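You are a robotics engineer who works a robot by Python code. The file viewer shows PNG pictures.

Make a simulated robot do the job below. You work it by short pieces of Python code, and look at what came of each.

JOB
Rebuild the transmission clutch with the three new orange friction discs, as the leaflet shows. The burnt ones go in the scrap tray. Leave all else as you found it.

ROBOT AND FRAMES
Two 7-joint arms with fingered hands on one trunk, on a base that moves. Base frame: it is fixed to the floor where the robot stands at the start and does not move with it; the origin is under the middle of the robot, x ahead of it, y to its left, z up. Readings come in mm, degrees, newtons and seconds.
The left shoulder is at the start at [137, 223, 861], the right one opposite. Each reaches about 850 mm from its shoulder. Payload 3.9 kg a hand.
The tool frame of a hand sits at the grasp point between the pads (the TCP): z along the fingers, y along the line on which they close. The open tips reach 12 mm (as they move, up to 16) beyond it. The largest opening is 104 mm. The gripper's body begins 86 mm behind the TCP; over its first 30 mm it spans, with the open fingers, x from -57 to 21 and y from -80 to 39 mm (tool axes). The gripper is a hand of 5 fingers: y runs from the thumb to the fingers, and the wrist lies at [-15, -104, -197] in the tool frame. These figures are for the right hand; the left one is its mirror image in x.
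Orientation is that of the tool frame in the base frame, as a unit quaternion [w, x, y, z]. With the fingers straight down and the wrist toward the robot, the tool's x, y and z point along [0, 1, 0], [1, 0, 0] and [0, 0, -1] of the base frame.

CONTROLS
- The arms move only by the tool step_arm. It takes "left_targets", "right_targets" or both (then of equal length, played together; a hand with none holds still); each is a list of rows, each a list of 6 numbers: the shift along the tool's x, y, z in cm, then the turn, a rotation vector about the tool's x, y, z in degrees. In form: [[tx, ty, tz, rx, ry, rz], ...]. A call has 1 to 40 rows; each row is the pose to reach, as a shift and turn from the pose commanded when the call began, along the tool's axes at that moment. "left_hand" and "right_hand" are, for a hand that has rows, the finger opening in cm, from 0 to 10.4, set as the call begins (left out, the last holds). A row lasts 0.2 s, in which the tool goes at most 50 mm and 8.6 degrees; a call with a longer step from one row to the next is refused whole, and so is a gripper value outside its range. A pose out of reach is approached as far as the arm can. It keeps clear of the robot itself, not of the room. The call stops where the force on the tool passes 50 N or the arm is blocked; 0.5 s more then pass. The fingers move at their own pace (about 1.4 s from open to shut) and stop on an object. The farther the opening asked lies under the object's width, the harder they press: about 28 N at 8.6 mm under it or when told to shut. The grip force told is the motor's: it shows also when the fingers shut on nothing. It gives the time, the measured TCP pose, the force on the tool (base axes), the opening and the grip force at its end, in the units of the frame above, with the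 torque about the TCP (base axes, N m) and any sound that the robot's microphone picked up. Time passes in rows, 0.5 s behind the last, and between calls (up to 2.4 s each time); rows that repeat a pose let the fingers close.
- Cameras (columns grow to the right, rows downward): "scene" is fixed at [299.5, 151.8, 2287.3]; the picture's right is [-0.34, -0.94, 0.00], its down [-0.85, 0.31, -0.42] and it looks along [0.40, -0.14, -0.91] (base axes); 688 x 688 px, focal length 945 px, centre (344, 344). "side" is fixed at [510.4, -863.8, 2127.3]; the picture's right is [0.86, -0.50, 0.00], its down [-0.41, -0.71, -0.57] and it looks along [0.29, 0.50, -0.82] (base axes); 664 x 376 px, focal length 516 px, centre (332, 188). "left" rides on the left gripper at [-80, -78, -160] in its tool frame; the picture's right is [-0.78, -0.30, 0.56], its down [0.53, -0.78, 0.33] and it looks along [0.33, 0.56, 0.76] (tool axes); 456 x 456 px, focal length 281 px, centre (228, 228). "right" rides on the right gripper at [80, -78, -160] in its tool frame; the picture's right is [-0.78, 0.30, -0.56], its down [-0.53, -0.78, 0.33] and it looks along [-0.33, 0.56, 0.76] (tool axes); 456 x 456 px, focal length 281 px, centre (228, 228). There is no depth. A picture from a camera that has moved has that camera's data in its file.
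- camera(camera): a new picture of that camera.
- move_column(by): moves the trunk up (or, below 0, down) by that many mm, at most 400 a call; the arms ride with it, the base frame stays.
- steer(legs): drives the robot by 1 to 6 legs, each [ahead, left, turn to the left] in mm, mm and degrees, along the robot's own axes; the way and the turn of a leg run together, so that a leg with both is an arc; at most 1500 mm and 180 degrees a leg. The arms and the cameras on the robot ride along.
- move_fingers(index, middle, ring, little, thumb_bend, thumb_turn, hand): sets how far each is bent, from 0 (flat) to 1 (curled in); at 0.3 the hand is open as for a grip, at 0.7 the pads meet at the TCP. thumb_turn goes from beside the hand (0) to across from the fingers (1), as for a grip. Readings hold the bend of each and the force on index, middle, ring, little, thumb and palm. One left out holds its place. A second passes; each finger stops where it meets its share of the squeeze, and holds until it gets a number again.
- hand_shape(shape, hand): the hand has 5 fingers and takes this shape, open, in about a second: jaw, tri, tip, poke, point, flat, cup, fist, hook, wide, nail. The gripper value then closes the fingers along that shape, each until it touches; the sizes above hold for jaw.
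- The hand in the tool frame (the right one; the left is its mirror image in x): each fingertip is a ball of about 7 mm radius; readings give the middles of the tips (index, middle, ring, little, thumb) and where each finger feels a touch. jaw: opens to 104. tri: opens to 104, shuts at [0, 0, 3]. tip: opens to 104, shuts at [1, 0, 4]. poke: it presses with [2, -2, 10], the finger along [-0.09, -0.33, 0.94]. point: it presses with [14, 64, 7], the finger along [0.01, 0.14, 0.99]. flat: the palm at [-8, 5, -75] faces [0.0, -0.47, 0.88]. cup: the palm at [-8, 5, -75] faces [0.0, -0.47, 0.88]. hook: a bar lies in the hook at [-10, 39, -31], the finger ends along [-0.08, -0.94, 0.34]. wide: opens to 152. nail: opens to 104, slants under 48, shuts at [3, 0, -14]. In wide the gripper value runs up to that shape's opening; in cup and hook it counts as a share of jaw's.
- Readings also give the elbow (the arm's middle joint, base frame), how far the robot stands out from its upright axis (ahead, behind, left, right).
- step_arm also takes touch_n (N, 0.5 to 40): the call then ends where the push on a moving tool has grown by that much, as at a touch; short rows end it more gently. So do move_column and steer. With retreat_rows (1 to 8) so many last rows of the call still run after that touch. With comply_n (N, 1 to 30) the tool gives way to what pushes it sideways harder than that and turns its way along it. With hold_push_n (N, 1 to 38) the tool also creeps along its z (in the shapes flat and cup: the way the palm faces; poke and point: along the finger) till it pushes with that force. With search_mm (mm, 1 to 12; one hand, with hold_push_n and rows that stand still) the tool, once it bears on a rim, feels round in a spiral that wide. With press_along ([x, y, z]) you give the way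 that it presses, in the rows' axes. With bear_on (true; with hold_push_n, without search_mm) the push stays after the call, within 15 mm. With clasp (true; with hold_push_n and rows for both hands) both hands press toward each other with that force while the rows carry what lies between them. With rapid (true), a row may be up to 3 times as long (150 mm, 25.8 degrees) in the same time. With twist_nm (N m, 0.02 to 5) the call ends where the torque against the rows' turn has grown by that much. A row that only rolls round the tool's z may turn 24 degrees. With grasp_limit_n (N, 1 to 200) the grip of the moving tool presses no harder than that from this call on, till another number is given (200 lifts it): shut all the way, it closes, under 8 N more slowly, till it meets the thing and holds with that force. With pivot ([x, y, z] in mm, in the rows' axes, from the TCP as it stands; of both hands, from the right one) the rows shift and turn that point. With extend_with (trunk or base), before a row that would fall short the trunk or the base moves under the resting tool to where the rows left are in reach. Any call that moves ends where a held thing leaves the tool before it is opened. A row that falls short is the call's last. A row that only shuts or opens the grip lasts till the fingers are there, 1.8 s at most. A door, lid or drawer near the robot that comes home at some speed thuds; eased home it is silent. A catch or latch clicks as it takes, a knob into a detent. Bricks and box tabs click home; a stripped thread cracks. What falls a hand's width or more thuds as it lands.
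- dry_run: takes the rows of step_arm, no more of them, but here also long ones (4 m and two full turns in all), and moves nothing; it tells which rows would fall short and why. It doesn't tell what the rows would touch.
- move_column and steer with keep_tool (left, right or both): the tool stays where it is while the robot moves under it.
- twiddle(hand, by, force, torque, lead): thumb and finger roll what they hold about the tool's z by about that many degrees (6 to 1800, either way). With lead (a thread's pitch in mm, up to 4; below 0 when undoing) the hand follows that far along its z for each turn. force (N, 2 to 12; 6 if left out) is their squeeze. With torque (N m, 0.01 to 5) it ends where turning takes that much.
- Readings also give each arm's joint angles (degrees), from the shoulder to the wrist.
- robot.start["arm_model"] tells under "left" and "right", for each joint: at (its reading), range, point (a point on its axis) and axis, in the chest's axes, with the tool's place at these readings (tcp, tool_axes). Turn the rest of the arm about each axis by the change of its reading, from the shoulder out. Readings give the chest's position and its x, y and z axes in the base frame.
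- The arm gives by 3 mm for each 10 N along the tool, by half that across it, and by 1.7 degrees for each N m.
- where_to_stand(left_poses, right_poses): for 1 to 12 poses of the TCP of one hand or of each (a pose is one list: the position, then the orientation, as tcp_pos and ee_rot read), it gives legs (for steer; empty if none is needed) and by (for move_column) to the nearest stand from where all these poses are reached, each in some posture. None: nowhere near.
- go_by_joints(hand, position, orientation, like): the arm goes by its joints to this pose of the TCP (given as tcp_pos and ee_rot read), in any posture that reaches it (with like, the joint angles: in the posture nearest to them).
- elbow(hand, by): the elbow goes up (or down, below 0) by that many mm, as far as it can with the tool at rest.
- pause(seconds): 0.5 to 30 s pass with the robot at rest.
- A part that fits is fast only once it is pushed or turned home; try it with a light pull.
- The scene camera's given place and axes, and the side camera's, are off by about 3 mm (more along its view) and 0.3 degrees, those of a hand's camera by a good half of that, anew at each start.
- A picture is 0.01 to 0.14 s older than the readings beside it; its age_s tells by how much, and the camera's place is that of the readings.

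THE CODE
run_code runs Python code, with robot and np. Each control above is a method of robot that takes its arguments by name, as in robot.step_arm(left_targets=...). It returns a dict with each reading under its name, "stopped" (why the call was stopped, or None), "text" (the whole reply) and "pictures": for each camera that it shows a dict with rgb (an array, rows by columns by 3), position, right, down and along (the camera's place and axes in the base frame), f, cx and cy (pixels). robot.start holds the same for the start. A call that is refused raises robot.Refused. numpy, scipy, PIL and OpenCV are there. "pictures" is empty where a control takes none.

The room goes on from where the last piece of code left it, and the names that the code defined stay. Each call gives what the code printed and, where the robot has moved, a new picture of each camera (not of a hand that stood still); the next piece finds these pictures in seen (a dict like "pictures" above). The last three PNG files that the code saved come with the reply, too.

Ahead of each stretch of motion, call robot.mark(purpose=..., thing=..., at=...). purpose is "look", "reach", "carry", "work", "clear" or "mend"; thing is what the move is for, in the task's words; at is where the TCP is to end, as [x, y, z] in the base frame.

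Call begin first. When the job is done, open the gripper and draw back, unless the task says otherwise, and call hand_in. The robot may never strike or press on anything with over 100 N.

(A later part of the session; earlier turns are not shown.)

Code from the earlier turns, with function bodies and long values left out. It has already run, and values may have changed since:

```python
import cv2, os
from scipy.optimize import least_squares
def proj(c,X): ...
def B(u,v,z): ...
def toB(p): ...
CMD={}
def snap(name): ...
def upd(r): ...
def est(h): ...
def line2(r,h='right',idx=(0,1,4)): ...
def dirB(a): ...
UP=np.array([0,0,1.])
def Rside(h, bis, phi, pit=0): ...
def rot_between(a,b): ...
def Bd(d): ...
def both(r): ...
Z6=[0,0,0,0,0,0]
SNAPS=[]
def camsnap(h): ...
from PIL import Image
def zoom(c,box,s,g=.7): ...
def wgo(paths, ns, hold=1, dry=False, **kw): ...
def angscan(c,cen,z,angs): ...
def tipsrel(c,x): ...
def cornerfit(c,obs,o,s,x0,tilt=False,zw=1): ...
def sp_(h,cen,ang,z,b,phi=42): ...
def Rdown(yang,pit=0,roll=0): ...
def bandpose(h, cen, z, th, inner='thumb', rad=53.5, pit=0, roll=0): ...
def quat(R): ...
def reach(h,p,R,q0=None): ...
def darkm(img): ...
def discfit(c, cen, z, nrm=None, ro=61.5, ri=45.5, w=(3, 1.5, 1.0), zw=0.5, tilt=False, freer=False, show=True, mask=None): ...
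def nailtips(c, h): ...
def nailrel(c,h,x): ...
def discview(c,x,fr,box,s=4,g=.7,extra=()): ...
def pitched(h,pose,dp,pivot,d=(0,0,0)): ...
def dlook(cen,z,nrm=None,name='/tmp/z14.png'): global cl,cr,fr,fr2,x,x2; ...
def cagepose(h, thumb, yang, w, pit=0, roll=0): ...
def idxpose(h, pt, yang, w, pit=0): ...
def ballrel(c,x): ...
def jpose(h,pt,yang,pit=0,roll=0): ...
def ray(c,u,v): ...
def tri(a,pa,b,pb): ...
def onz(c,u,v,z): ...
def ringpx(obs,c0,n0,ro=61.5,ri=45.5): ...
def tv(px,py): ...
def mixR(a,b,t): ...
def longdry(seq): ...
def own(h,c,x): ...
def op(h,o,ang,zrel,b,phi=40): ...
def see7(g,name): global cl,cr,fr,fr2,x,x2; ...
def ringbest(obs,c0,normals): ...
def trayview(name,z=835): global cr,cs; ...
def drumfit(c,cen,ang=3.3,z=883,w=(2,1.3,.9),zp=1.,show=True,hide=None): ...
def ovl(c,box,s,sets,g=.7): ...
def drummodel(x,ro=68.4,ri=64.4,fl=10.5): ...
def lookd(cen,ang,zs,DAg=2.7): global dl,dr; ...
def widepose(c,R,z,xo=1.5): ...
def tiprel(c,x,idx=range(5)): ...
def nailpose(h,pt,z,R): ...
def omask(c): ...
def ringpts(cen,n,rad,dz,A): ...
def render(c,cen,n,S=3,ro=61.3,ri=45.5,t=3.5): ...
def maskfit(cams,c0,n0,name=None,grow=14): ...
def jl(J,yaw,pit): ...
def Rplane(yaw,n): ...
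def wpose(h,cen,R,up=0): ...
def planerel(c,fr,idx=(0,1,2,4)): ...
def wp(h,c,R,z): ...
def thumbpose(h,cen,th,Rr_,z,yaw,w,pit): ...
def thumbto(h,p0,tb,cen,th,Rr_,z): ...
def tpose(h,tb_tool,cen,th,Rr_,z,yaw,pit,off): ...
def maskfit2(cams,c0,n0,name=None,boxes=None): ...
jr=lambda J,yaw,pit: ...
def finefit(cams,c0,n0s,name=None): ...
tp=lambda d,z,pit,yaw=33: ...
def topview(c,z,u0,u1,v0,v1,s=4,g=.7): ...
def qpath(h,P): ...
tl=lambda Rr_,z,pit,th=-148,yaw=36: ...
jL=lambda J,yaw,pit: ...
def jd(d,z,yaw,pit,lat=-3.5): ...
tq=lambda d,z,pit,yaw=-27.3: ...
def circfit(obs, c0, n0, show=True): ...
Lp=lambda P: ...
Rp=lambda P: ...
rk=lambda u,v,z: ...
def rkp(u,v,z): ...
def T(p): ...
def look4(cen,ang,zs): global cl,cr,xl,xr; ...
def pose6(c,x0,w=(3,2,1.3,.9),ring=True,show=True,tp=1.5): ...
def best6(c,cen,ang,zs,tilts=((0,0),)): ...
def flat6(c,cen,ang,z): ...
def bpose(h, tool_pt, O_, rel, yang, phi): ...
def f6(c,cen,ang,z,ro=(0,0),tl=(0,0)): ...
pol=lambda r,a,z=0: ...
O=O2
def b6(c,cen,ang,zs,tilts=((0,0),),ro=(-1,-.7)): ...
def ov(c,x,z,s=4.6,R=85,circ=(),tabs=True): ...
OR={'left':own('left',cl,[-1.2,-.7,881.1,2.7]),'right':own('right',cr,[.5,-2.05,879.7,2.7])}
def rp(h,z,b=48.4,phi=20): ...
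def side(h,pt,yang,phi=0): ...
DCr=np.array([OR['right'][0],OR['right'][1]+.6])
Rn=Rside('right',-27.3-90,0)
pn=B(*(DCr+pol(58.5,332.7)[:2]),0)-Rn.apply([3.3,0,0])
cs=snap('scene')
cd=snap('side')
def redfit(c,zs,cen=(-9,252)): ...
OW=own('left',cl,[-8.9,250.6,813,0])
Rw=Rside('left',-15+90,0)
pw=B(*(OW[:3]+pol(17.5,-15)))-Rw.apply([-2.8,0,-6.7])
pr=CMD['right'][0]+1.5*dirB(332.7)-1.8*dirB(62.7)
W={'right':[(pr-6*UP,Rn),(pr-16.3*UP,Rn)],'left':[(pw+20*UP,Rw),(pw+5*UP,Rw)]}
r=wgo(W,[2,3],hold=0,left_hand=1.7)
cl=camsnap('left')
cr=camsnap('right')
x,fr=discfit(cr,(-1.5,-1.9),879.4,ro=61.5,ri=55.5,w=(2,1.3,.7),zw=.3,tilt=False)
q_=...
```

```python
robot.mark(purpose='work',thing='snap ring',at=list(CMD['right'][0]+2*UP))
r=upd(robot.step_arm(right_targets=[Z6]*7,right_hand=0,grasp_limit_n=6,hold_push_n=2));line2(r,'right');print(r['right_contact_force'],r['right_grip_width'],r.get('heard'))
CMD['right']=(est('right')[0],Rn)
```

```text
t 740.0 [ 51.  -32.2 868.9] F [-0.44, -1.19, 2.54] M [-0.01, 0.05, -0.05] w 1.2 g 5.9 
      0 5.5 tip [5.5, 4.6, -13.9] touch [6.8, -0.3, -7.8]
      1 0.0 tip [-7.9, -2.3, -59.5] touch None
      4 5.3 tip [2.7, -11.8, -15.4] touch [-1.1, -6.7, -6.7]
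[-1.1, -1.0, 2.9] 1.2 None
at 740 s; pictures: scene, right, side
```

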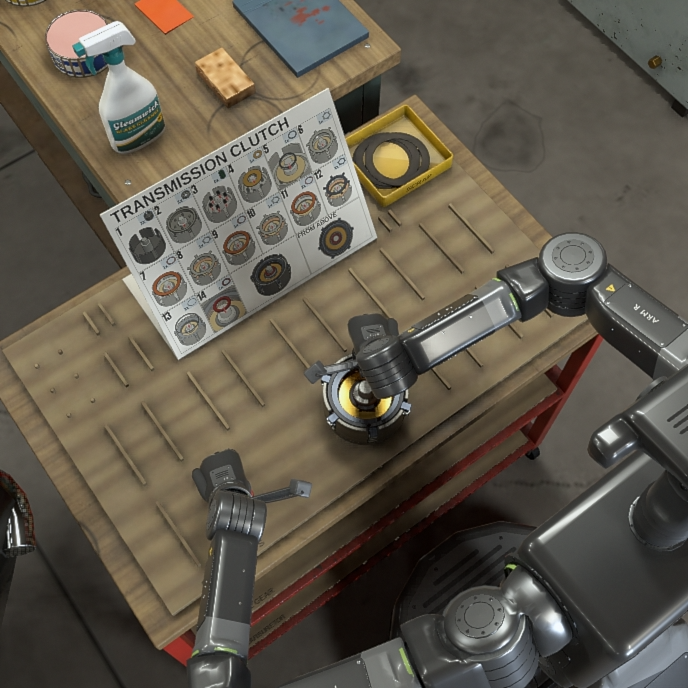

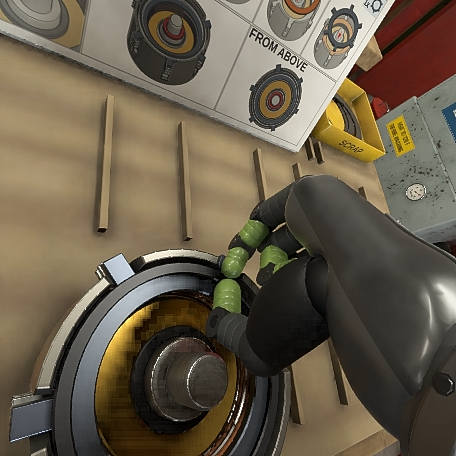

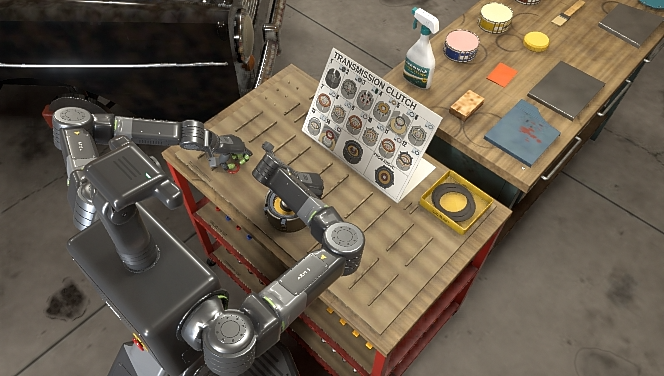

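```python
r=upd(robot.step_arm(right_targets=[[0,0,-.15,0,0,0]]+[[0,0,-.3,0,0,0]]*3));line2(r,'right');print(r['right_contact_force'],r['right_grip_width'],r.get('heard'),r['stopped'])
cr=camsnap('right');d=drumfit(cr,(-1.6,-2),2.7,883,zp=10)
x,fr=discfit(cr,(-1.6,-2.3),879.4,ro=61.5,ri=55.5,w=(2,1.3,.7),zw=.05,tilt=True);print('ring top minus rim %.1f'%(x[2]-d[2]))
```

```text
t 741.1 [ 50.6 -32.4 869.6] F [0.0, -0.71, -3.08] M [0.03, 0.0, -0.06] w 0.1 g 5.8 
      0 4.6 tip [4.0, 4.5, -12.4] touch [8.2, -0.2, -5.5]
      1 0.0 tip [-7.9, -2.3, -59.5] touch None
      4 4.4 tip [2.7, -11.8, -15.4] touch [-0.5, -7.7, -7.2]
[0.0, -2.3, -2.2] 0.1 None None
drum [ -3.1  -2.1 882.7   3. ] n 57 mad 0.18
disc [ -3.2  -2.8 878.9] slope [-0.3  0. ] r [61.5 55.5] n 91 mad 0.07
ring top minus rim -3.8
at 741 s; pictures: scene, side
```

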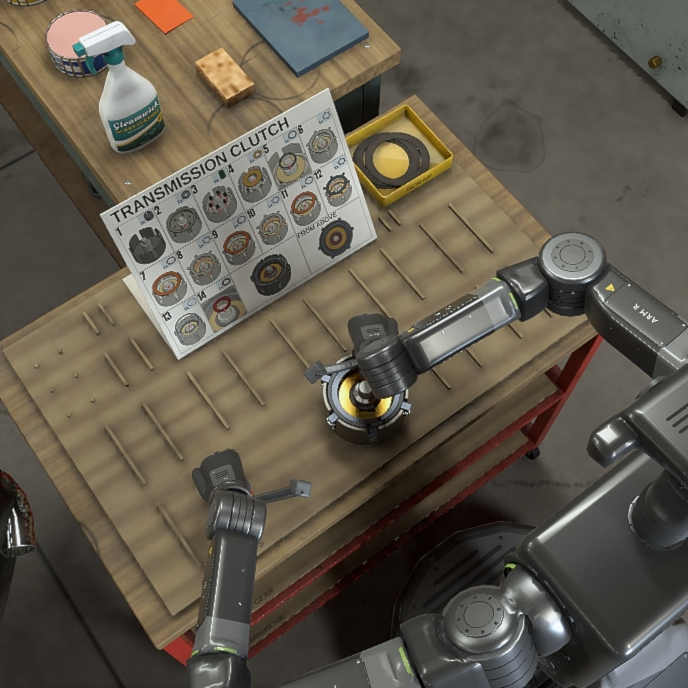

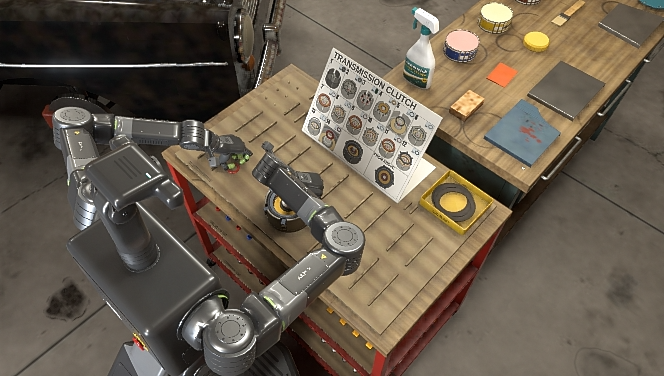

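```python
CMD['right']=(est('right')[0]+1*UP,Rn);p=CMD['right'][0]
robot.mark(purpose='clear',thing='snap ring',at=list(B(0,-128,912)))
r=upd(robot.step_arm(right_targets=[Z6],right_hand=1.4,grasp_limit_n=30));print(r['right_fingertips'][0],r['right_fingertips'][4],r['right_finger forces'],r.get('heard'))
if max(r['right_finger forces'])<.6:
    r=wgo({'right':[(p+22*UP,Rn),side('right',(40,-70,915),-18,12),side('right',(0,-128,912),0,33)]},[2,3,4],hold=0)
cl=camsnap('left');cr=camsnap('right')
im,f=topview(cl,816.3,-40,35,215,290,s=10,g=.6)
for i in(0,4):
    t=toB(cl['tips'][i]);cv2.circle(im,f(t[0],t[1]),65,(0,0,255),1);print(t.round(1))
Image.fromarray(im).save('/tmp/k127.png')
```

```text
[2.8, 14.0, -12.8] [3.3, -15.0, -15.0] [0.1, 0.0, 0.1, 0.1, 0.0, 0.0] None
t 745.6 [  -0.5 -126.3  912.7] F None M [-0.03, -0.03, -0.01] w 14.0 g 0.1 
      0 0.0 tip [2.8, 14.0, -12.8] touch None
      1 0.1 tip [-8.6, -3.0, -46.9] touch None
      4 0.0 tip [3.3, -15.0, -15.0] touch None
[-0.5  1.7  0.7] [0.2, 0.7, -0.7] [71.7, 48.6, -83.8, 124.4, 37.3, -54.9, 98.6]
[ 23.4 243.  826.2]
[ -7.6 252.4 826.5]
at 746 s; pictures: scene, right, side, k127.png
```

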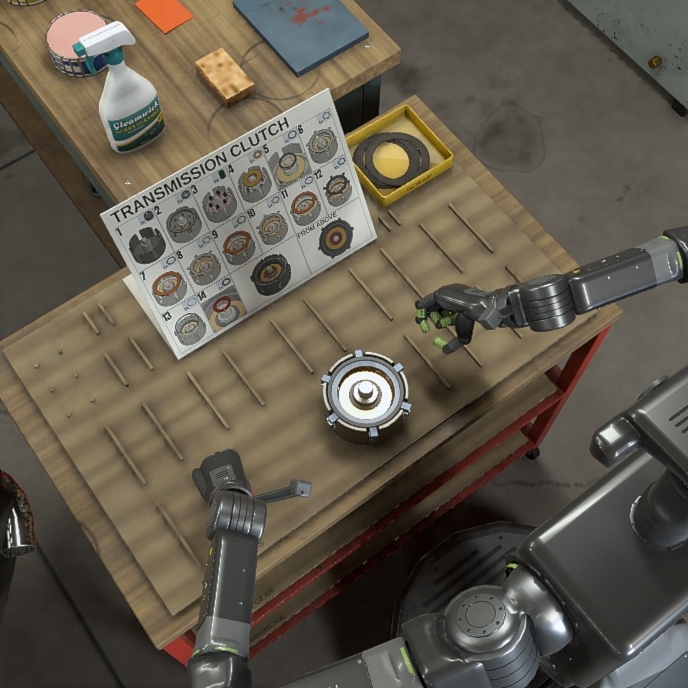

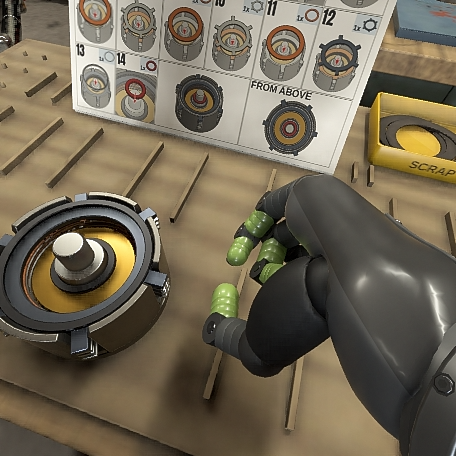

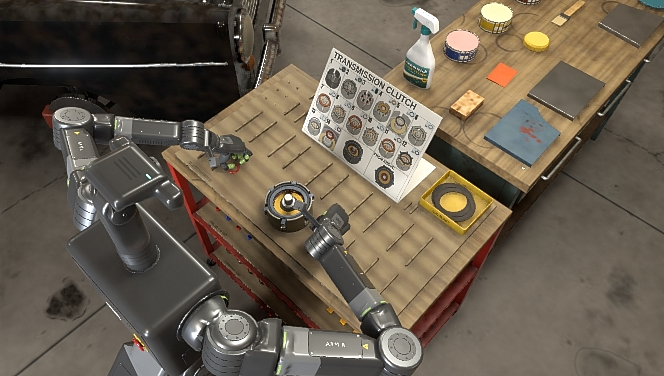

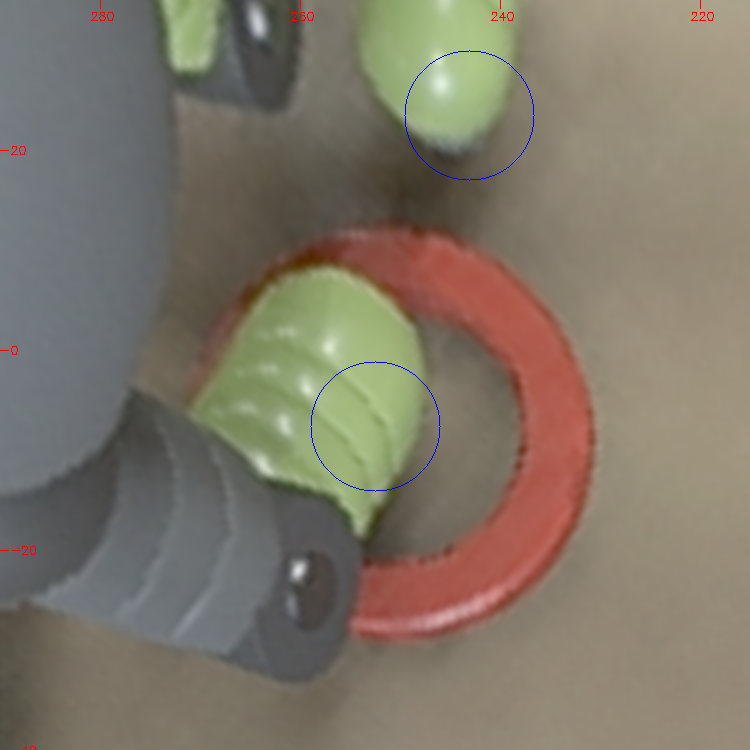

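```python
robot.mark(purpose='reach',thing='red washer',at=list(CMD['left'][0]-5*UP))
r=wgo({'left':[(CMD['left'][0]-6.5*UP+Bd((0,-.6,0)),Rw)]},[3],hold=0,touch_n=3)
r=upd(robot.step_arm(left_targets=[Z6]*7,left_hand=0,grasp_limit_n=5,hold_push_n=3));line2(r,'left');print(r['left_contact_force'],r['left_grip_width'],r.get('heard'))
cl=camsnap('left')
Image.fromarray(zoom(cl,(176,200,316,340),6)).save('/tmp/k128.png')
```

```text
t 746.5 [  7.4 252.  805.3] F None M [0.0, 0.04, -0.03] w 16.6 g 0.0 
      0 0.2 tip [-3.5, 15.9, -14.3] touch None
      1 0.1 tip [9.0, -4.4, -46.3] touch None
      4 1.6 tip [-2.5, -16.5, -14.7] touch [-0.6, -31.3, -10.5]
[-1.  1.  1.] [0.1, -0.2, 1.9] [60.7, 73.7, -81.5, 109.7, 52.0, -39.3, 35.1]
t 748.9 [  7.5 251.1 804.8] F [0.98, 0.23, 2.87] M [-0.05, -0.01, 0.01] w 1.6 g 5.4 
      0 6.9 tip [-4.0, 6.3, -14.4] touch [-4.1, 4.3, -8.5]
      1 0.0 tip [8.0, -3.4, -57.0] touch None
      4 4.4 tip [-2.9, -10.9, -14.8] touch [-3.1, -5.8, -8.3]
[0.2, 0.5, 3.5] 1.6 None
at 749 s; pictures: scene, left, side, k128.png
```

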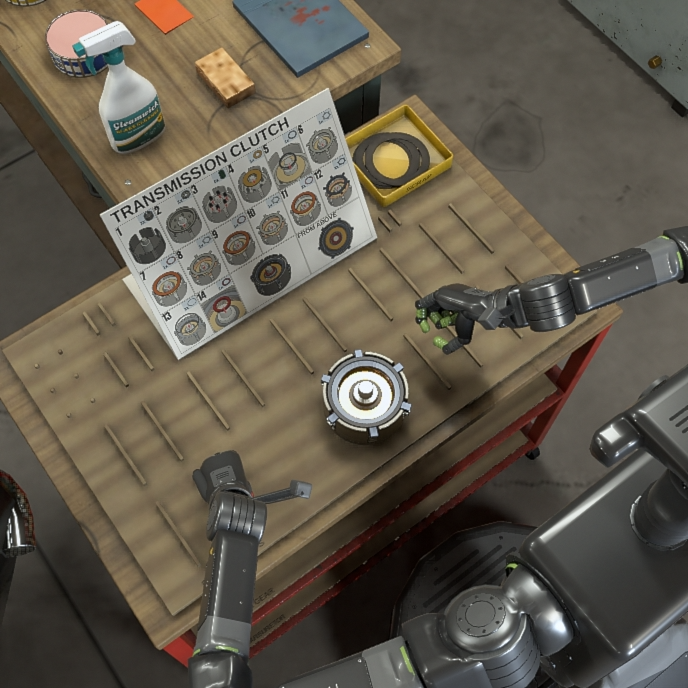

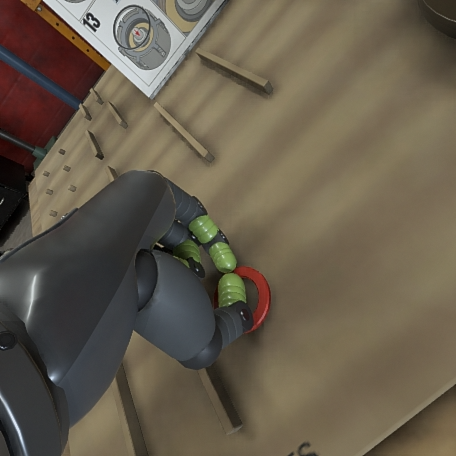

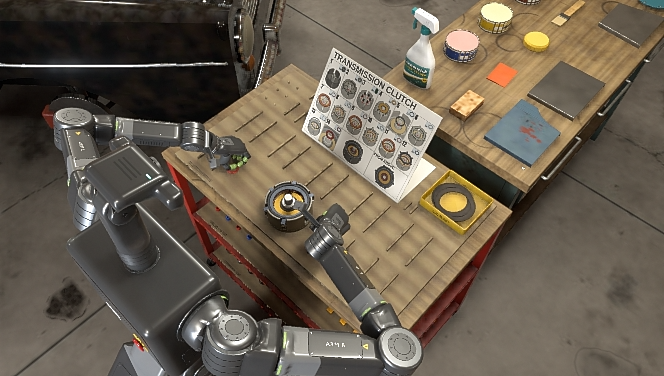

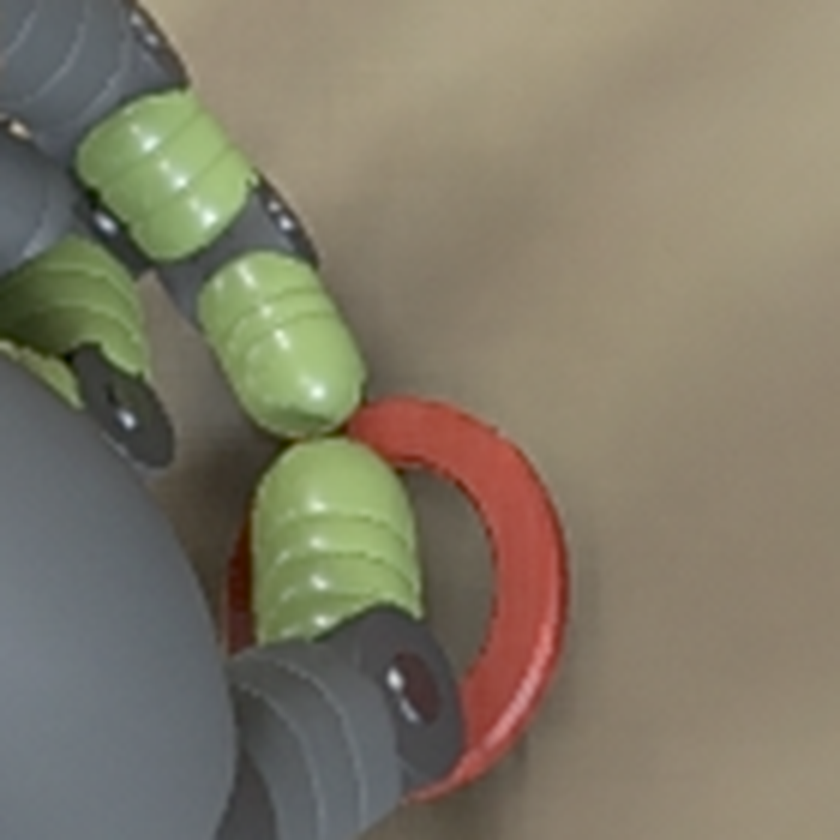

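```python
CMD['left']=(est('left')[0]-1*UP,Rw)
robot.mark(purpose='carry',thing='red washer',at=list(CMD['left'][0]+24*UP))
r=wgo({'left':[(CMD['left'][0]+24*UP,Rw)]},[3],hold=0)
cl=camsnap('left')
Image.fromarray(zoom(cl,(176,200,316,340),6)).save('/tmp/k129.png')
```

```text
t 750.4 [  7.6 252.1 827. ] F None M [0.01, -0.01, 0.02] w 0.9 g 5.3 
      0 3.7 tip [-4.0, 6.3, -14.4] touch [-2.4, -0.2, -8.1]
      1 0.0 tip [8.0, -3.4, -57.0] touch None
      4 4.2 tip [-2.0, -10.9, -14.7] touch [-1.5, -6.1, -8.1]
[ 0.1  1.  -0.8] [-0.6, -0.2, -0.4] [62.5, 74.9, -80.1, 111.6, 54.9, -41.9, 33.6]
at 750 s; pictures: scene, left, side, k129.png
```

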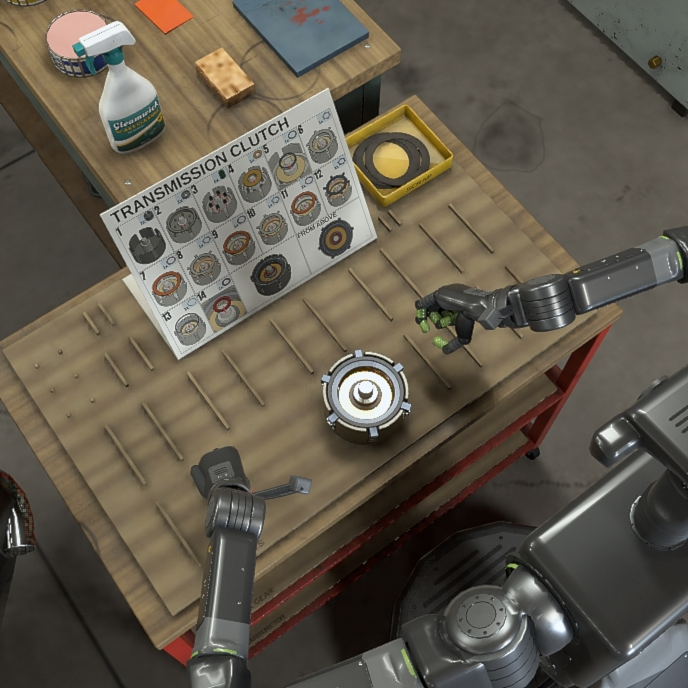

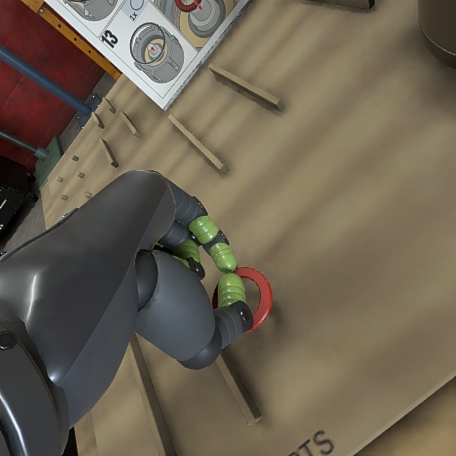

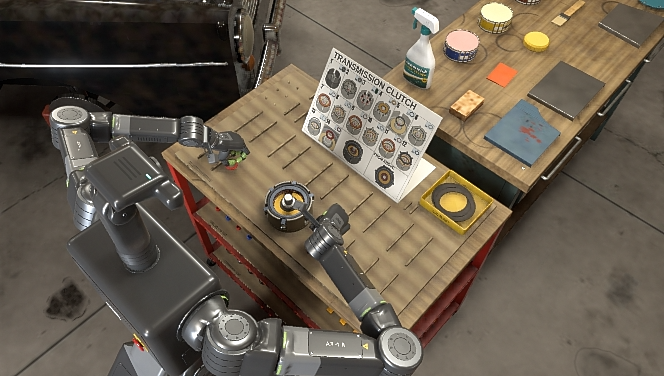

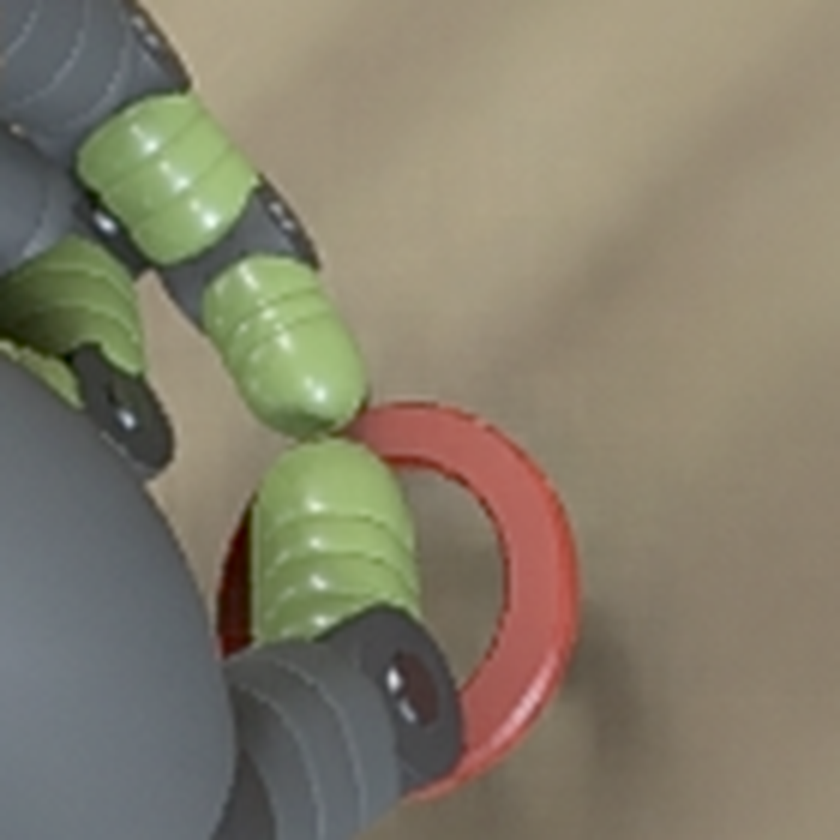

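```python
from skimage import measure as _m
```

```text
Traceback (most recent call last):
  File "code408", line 1, in <module>
    from skimage import measure as _m
ModuleNotFoundError: No module named 'skimage'
at 750 s; pictures: none, as the robot has not moved
```

```python
def rededge(c,p,half=40,thr=None,S=4):
    u,v=proj(c,p)[0];H,W=c['rgb'].shape[:2];x0=int(np.clip(u-half,0,W-2*half));y0=int(np.clip(v-half,0,H-2*half))
    a=c['rgb'][y0:y0+2*half,x0:x0+2*half].astype(np.float32);a=cv2.resize(a,None,fx=S,fy=S,interpolation=cv2.INTER_CUBIC)
    m=(a[...,0]-a[...,1]-.5*np.clip(a[...,1]-a[...,2],0,None))/(a.sum(2)+40)
    if thr is None: thr=(np.percentile(m,96)+np.median(m))*.45
    mk=(m>thr).astype(np.uint8);cn,_=cv2.findContours(mk,cv2.RETR_LIST,cv2.CHAIN_APPROX_NONE)
    P=np.concatenate([k[:,0] for k in cn if len(k)>40])[::3].astype(float)
    g=cv2.dilate(((a[...,1]-a[...,0])>6).astype(np.uint8),np.ones((13,13),np.uint8))
    P=P[g[P[:,1].astype(int),P[:,0].astype(int)]==0]
    # pixel convention as in samp/proj
    return (P+.5)/S+[x0,y0]-PXO,(x0,y0,half)
```

```text
at 750 s; pictures: none, as the robot has not moved
```

```python
PXO=0
WP=[16.5,3.5,1.75,1.0]
def wres(c,E,cen,n,wp):
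    d=np.array(c['along'])+(E[:,:1]-c['cx'])/c['f']*np.array(c['right'])+(E[:,1:]-c['cy'])/c['f']*np.array(c['down']);d/=np.linalg.norm(d,axis=1)[:,None]
    o=np.array(c['position']);t0=((cen-o)@n)/(d@n);t=t0[:,None]+np.linspace(-1,1,41)[None]*(3.2/np.abs(d@n))[:,None]
    X=o+t[...,None]*d[:,None]-cen;z=X@n;rho=np.sqrt(np.maximum((X**2).sum(-1)-z*z,0))
    q0=np.abs(rho-wp[0])-(wp[1]-wp[3]);q1=np.abs(z)-(wp[2]-wp[3])
    return (np.hypot(np.maximum(q0,0),np.maximum(q1,0))+np.minimum(np.maximum(q0,q1),0)-wp[3]).min(1)
def wfit(cams,cen,n=(0,0,1),fixn=False,free=False,zp=.02,half=40,show=True):
    cen=np.array(cen,float);n=np.array(n,float);E=[rededge(c,cen,half) for c in cams];x0=np.r_[cen,n[:2]/n[2],WP[:2]];x=x0.copy()
    def un(x): n=np.r_[x[3:5],1];return x[:3],n/np.linalg.norm(n),[x[5],x[6],WP[2],WP[3]]
    def f(x):
        c_,n_,wp=un(x)
        return np.concatenate([wres(c,e[0],c_,n_,wp) for c,e in zip(cams,E)]+[(x[3:5]-x0[3:5])*(1e3 if fixn else .2),(x[5:]-x0[5:])*(.01 if free else 1e2),[(x[2]-x0[2])*zp]])
    for fs in(1.5,.5,.2): s=least_squares(f,x,loss='cauchy',f_scale=fs,x_scale=[1,1,1,.05,.05,1,1]);x=s.x
    c_,n_,wp=un(x);ims=[]
    for c,(e,(a,b,h)) in zip(cams,E):
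        im=zoom(c,(a,b,a+2*h,b+2*h),9).copy();r_=wres(c,e,c_,n_,wp)
        for p,rr in zip(e,r_): cv2.circle(im,(int((p[0]-a)*9),int((p[1]-b)*9)),2,(0,255,255) if abs(rr)<.35 else (255,255,0),-1)
        ims.append(im)
    if show: print('washer',toB(c_).round(1),'slope u,v',np.degrees([n_@dirB(0),n_@dirB(90)]).round(1),'r',x[5:].round(2),'inl',(np.abs(s.fun)<.35).sum(),'of',len(s.fun),'mad %.2f'%np.median(np.abs(s.fun)))
    return c_,n_,np.hstack(ims)
c_f=[c for h,c in SNAPS if h=='left' and 735<c['clock']<736][0]
a=wfit([c_f],B(-8.9,250.6,814.75),fixn=True,free=True,zp=100)
g=cl['tcp']+cl['R'].apply([-2,-19.5,-9.5])
b=wfit([cl],g)
print(cl['R'].inv().apply(b[0]-cl['tcp']).round(1),cl['R'].inv().apply(b[1]).round(2))
Image.fromarray(np.hstack([a[2],b[2]])).save('/tmp/k130.png')
```

```text
washer [ -9.4 250.6 814.8] slope u,v [-0.  0.] r [16.52  3.59] inl 271 of 296 mad 0.11
washer [-11.6 253.  837.3] slope u,v [ 0.7 -6.6] r [16.5  3.5] inl 212 of 274 mad 0.12
[ -4.1 -19.5 -10.2] [-0.1   0.04 -0.99]
at 750 s; pictures: k130.png
```

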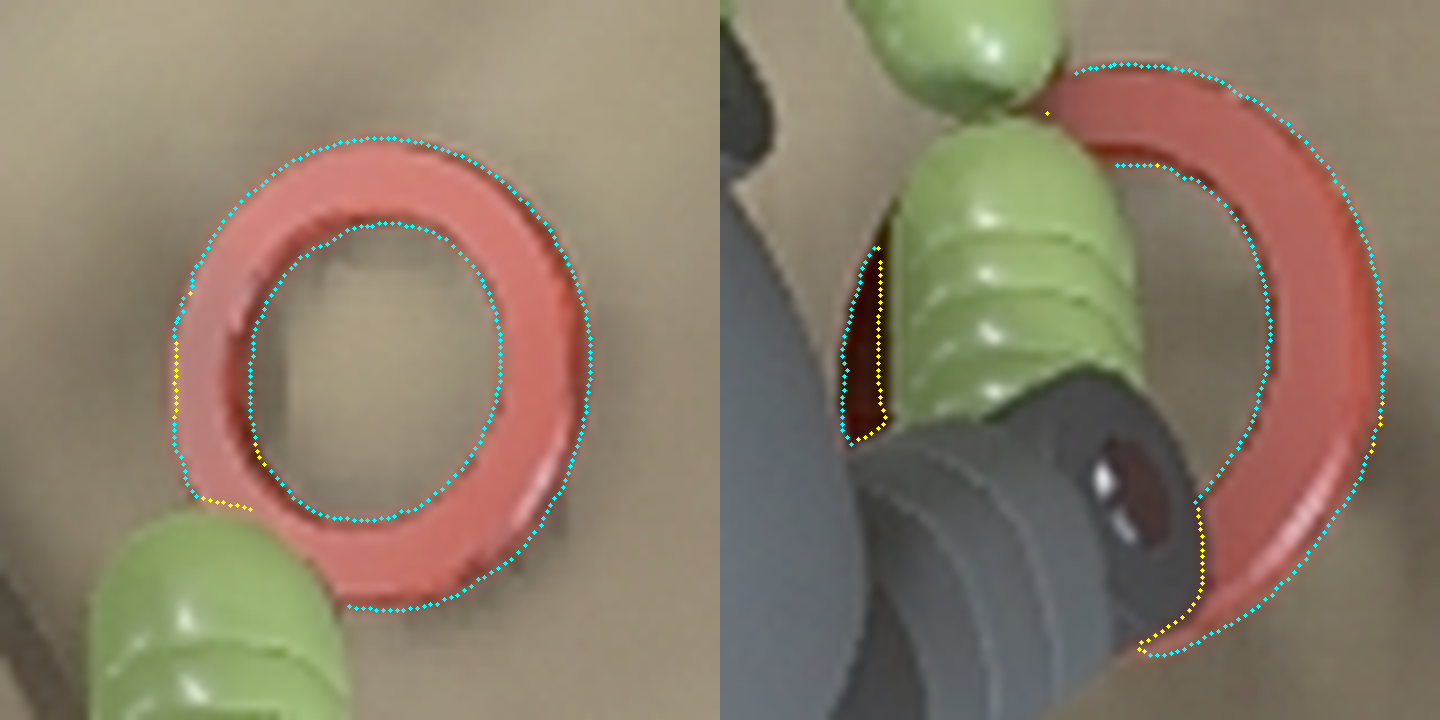

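```python
WT=np.array([-4.1,-19.5,-10.2]);WN=np.array([-.08,.04,-1.]);WN/=np.linalg.norm(WN)
def wpose(cen,yang,tilt):
    R0=Rside('left',yang+90,0);nd=UP*np.cos(np.radians(tilt))-dirB(yang)*np.sin(np.radians(tilt))
    R=rot_between(R0.apply(WN),nd)*R0;return B(*cen)-R.apply(WT),R
DL=OR['left'][:2];YW=-25
W={'left':[wpose((-9,235,880),-16,1),wpose((-6,130,916),-20,5),wpose((DL[0]-2,DL[1]+12,915),YW,9),wpose((DL[0]-1.5,DL[1]+.6,909),YW,9)]}
wgo(W,[3,4,5,2],hold=0,dry=True)
robot.mark(purpose='carry',thing='red washer',at=list(W['left'][-1][0]))
r=wgo(W,[3,4,5,2],hold=0)
cl=camsnap('left');cr=camsnap('right')
g=cl['tcp']+cl['R'].apply(WT);b=wfit([cl],g,cl['R'].apply(WN));print(cl['R'].inv().apply(b[0]-cl['tcp']).round(1),cl['R'].inv().apply(b[1]).round(2))
b2=wfit([cr],b[0],b[1],half=40)
Image.fromarray(np.hstack([b[2],b2[2]])).save('/tmp/k131.png')
```

```text
14 every row is in reach
left fingertips at the last pose, as now bent (base frame): [[845.0, -85.0, 916.0], [830.0, -67.0, 956.0], [829.0, -49.0, 961.0], [830.0, -37.0, 965.0], [828.0, -80.0, 914.0]]
t 754.2 [ 16.7  -7.7 901.2] F None M [0.03, -0.04, 0.02] w 0.8 g 4.9 
      0 3.5 tip [-4.0, 6.3, -14.4] touch [-1.9, -0.2, -9.1]
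      1 0.0 tip [8.0, -3.4, -57.0] touch None
      4 3.9 tip [-2.0, -10.9, -14.7] touch [-1.7, -5.8, -8.4]
[-0.6 -0.8 -1.3] [-0.6, -0.4, -0.5] [66.9, 45.7, -77.2, 122.3, 35.2, -60.6, 57.7]
washer [-53.   -8.3 973.9] slope u,v [ 29.  -20.6] r [16.5  3.5] inl 102 of 390 mad 0.91
[-37.6 -47.7 -81.6] [-0.15  0.75 -0.64]
washer [ -65.3 -158.5 1076.8] slope u,v [ 30.4 -22.6] r [16.5  3.5] inl 239 of 240 mad 0.00
at 754 s; pictures: scene, left, side, k131.png
```

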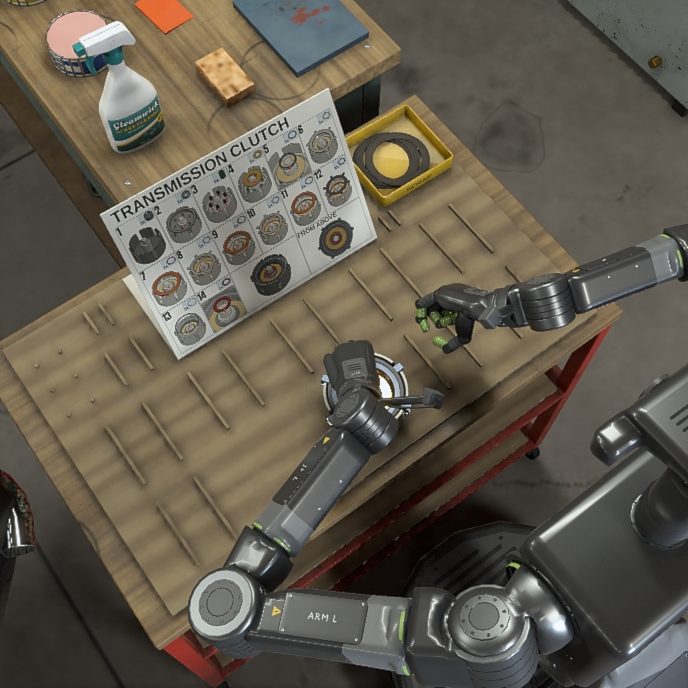

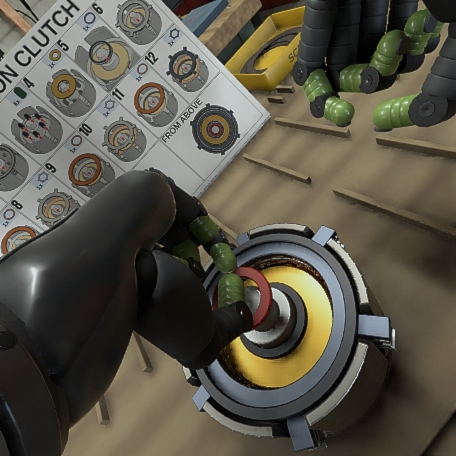

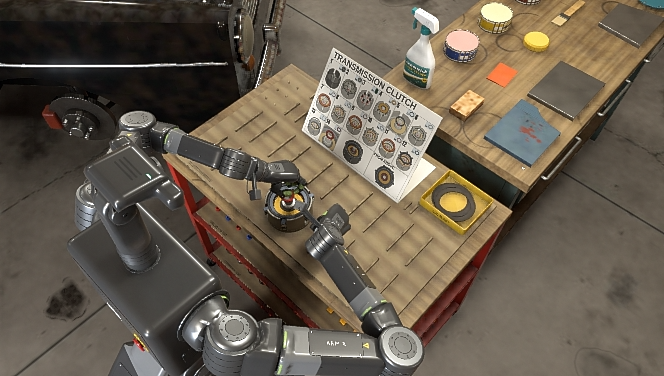

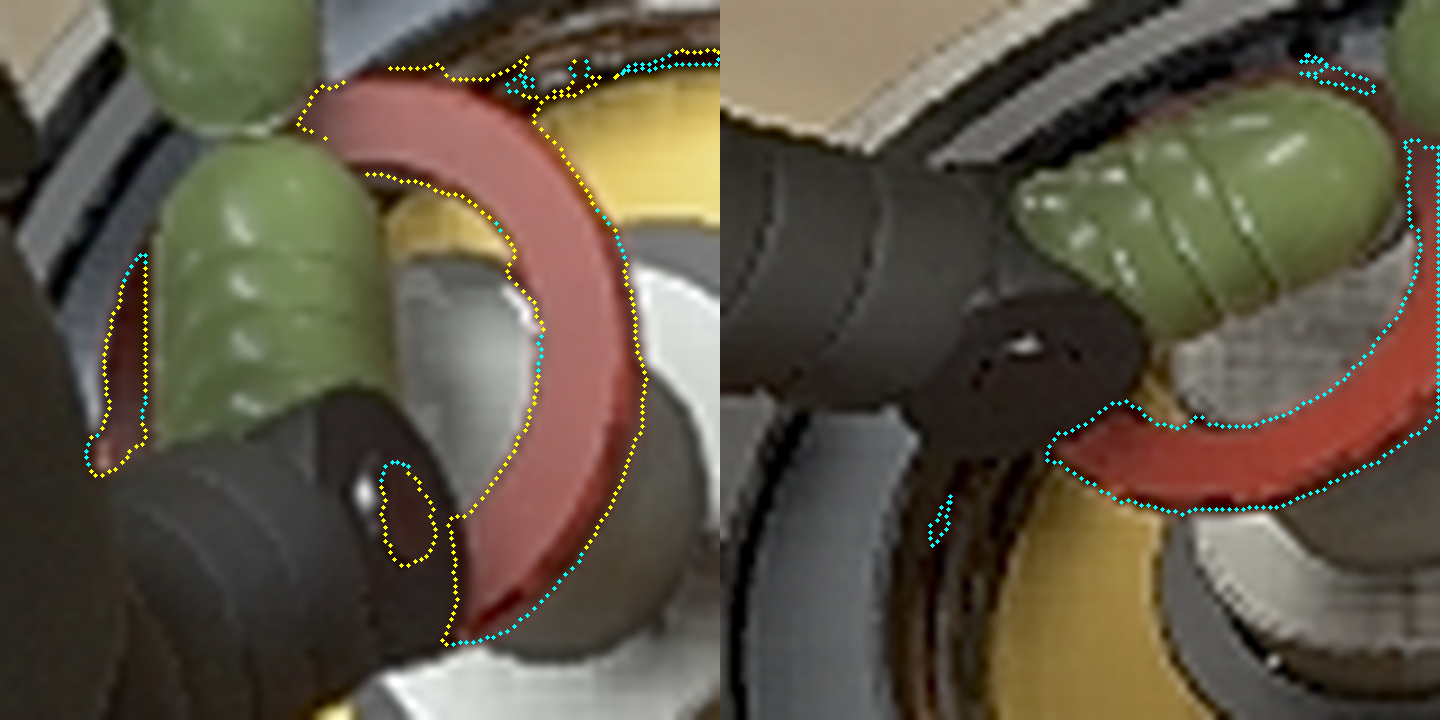

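```python
def tie(c,g=(-1,-1.5)):
    x,_=discfit(c,g,879.3,ro=61.5,ri=55.5,w=(2.5,1.3,.7),zw=.05,tilt=False)
    d=dict(c);sh=B(0,0,879.3)-B(*x[:3]);d['position']=c['position']+sh;d['tcp']=c['tcp']+sh;d['tips']=c['tips']+sh;return d
def wfit(cams,cen,n,zp=.15,half=45,gate=1.3,thr=None):
    cen=np.array(cen,float);n=np.array(n,float);E0=[rededge(c,cen,half,thr) for c in cams];x0=np.r_[cen,n[:2]/n[2]];x=x0.copy()
    def un(x): n=np.r_[x[3:5],1];return x[:3],n/np.linalg.norm(n),WP
    for fs,gt in((.8,gate*1.6),(.4,gate),(.2,.8)):
        E=[e[0][np.abs(wres(c,e[0],*un(x)))<gt] for c,e in zip(cams,E0)]
        f=lambda x:np.concatenate([wres(c,e,*un(x)) for c,e in zip(cams,E)]+[(x[3:5]-x0[3:5])*1.5,[(x[2]-x0[2])*zp]])
        s=least_squares(f,x,loss='soft_l1',f_scale=fs,x_scale=[1,1,1,.05,.05]);x=s.x
    c_,n_,wp=un(x);ims=[]
    for c,e,(_,(a,b,h)) in zip(cams,E,E0):
        im=zoom(c,(a,b,a+2*h,b+2*h),9).copy();r_=wres(c,e,c_,n_,wp)
        for p,rr in zip(e,r_): cv2.circle(im,(int((p[0]-a)*9),int((p[1]-b)*9)),2,(0,255,255) if abs(rr)<.35 else (255,255,0),-1)
        for p in proj(c,ringpts(B(0,0,897),UP,11.5,0,np.radians(np.arange(0,360,5.)))): cv2.circle(im,(int((p[0]-a)*9),int((p[1]-b)*9)),1,(0,0,255),-1)
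        ims.append(im)
    print('washer',toB(c_).round(1),'lean along y,x',np.degrees([n_@dirB(YW),n_@dirB(YW+90)]).round(1),'n',[len(e) for e in E],'mad %.2f'%np.median(np.abs(s.fun)))
    return c_,n_,np.hstack(ims)
tl_,tr_=tie(cl),tie(cr)
g=tl_['tcp']+tl_['R'].apply(WT);gn=tl_['R'].apply(WN);print(toB(g).round(1))
for cams in([tl_],[tr_],[tl_,tr_]): b=wfit(cams,g,gn,thr=.09)
print(tl_['R'].inv().apply(b[0]-tl_['tcp']).round(1),tl_['R'].inv().apply(b[1]).round(2),[toB(tl_['tips'][i]).round(1) for i in(0,4)])
Image.fromarray(b[2]).save('/tmp/k132.png')
```

```text
disc [ -0.8   0.  879.5] slope [-0. -0.] r [61.5 55.5] n 115 mad 0.08
disc [ -2.2  -2.6 879. ] slope [-0. -0.] r [61.5 55.5] n 103 mad 0.12
[ -2.3  -0.8 906.8]
washer [ -3.   -0.9 907.9] lean along y,x [-10.3  -0.4] n [218] mad 0.22
washer [ -2.3  -2.2 908.4] lean along y,x [-8.2 -2.9] n [205] mad 0.23
washer [ -1.6  -0.8 906.2] lean along y,x [-10.1  -2.5] n [213, 202] mad 0.25
[ -3.7 -19.   -9.5] [-0.12  0.02 -0.99] [array([ 20. , -11. , 915.9]), array([  5.6,  -1.9, 912.7])]
at 754 s; pictures: k132.png
```

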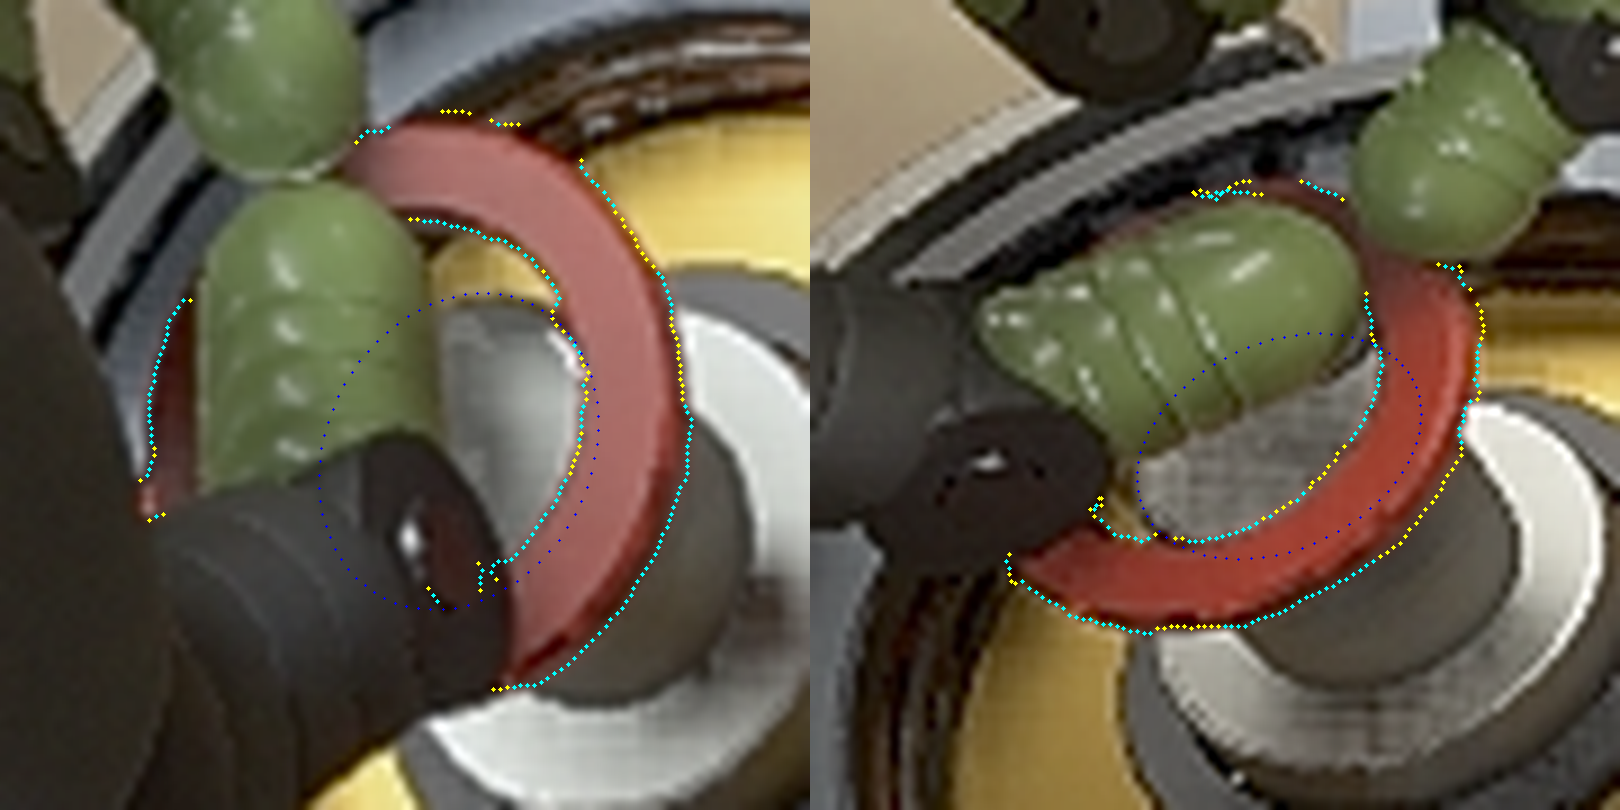

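```python
WT=np.array([-3.9,-19.2,-9.8]);WN=np.array([-.1,.03,-1.]);WN/=np.linalg.norm(WN)
r=wgo({'left':[(CMD['left'][0]+1.6*dirB(YW+90)+.2*dirB(YW)-6.3*UP,CMD['left'][1])]},[3],hold=0)
def lookw():
    global cl,cr,tl_,tr_,b
    cl=camsnap('left');cr=camsnap('right');tl_,tr_=tie(cl),tie(cr)
    g=tl_['tcp']+tl_['R'].apply(WT);gn=tl_['R'].apply(WN)
    b=wfit([tl_,tr_],g,gn,thr=.1)
    for nm,p in(('by the hand',g),('fit',b[0])):
        q_=toB(p);print(nm,'y %.1f x %.1f z %.1f'%(q_[:2]@pol(1,YW)[:2],q_[:2]@pol(1,YW+90)[:2],q_[2]))
    return b[2]
Image.fromarray(lookw()).save('/tmp/k133.png')
```

```text
t 755.3 [ 17.9  -5.1 894.4] F None M [0.01, 0.0, -0.02] w 0.8 g 4.9 
      0 3.7 tip [-3.6, 5.1, -14.0] touch [-1.6, 0.4, -8.2]
      1 0.1 tip [8.0, -3.4, -57.0] touch None
      4 4.1 tip [-2.0, -10.9, -14.7] touch [-2.1, -5.2, -8.2]
[-0.3  0.4 -1.8] [0.5, -0.3, 0.0] [66.1, 45.9, -77.4, 121.7, 34.5, -59.7, 57.5]
disc [ -0.2  -0.8 880. ] slope [ 0. -0.] r [61.5 55.5] n 114 mad 0.09
disc [ -2.2  -2.6 878.9] slope [-0. -0.] r [61.5 55.5] n 110 mad 0.1
washer [ -0.5   1.3 900.3] lean along y,x [-9.8 -2.2] n [210, 171] mad 0.24
by the hand y -1.6 x 1.1 z 900.5
fit y -1.0 x 1.0 z 900.3
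at 755 s; pictures: scene, left, side, k133.png
```

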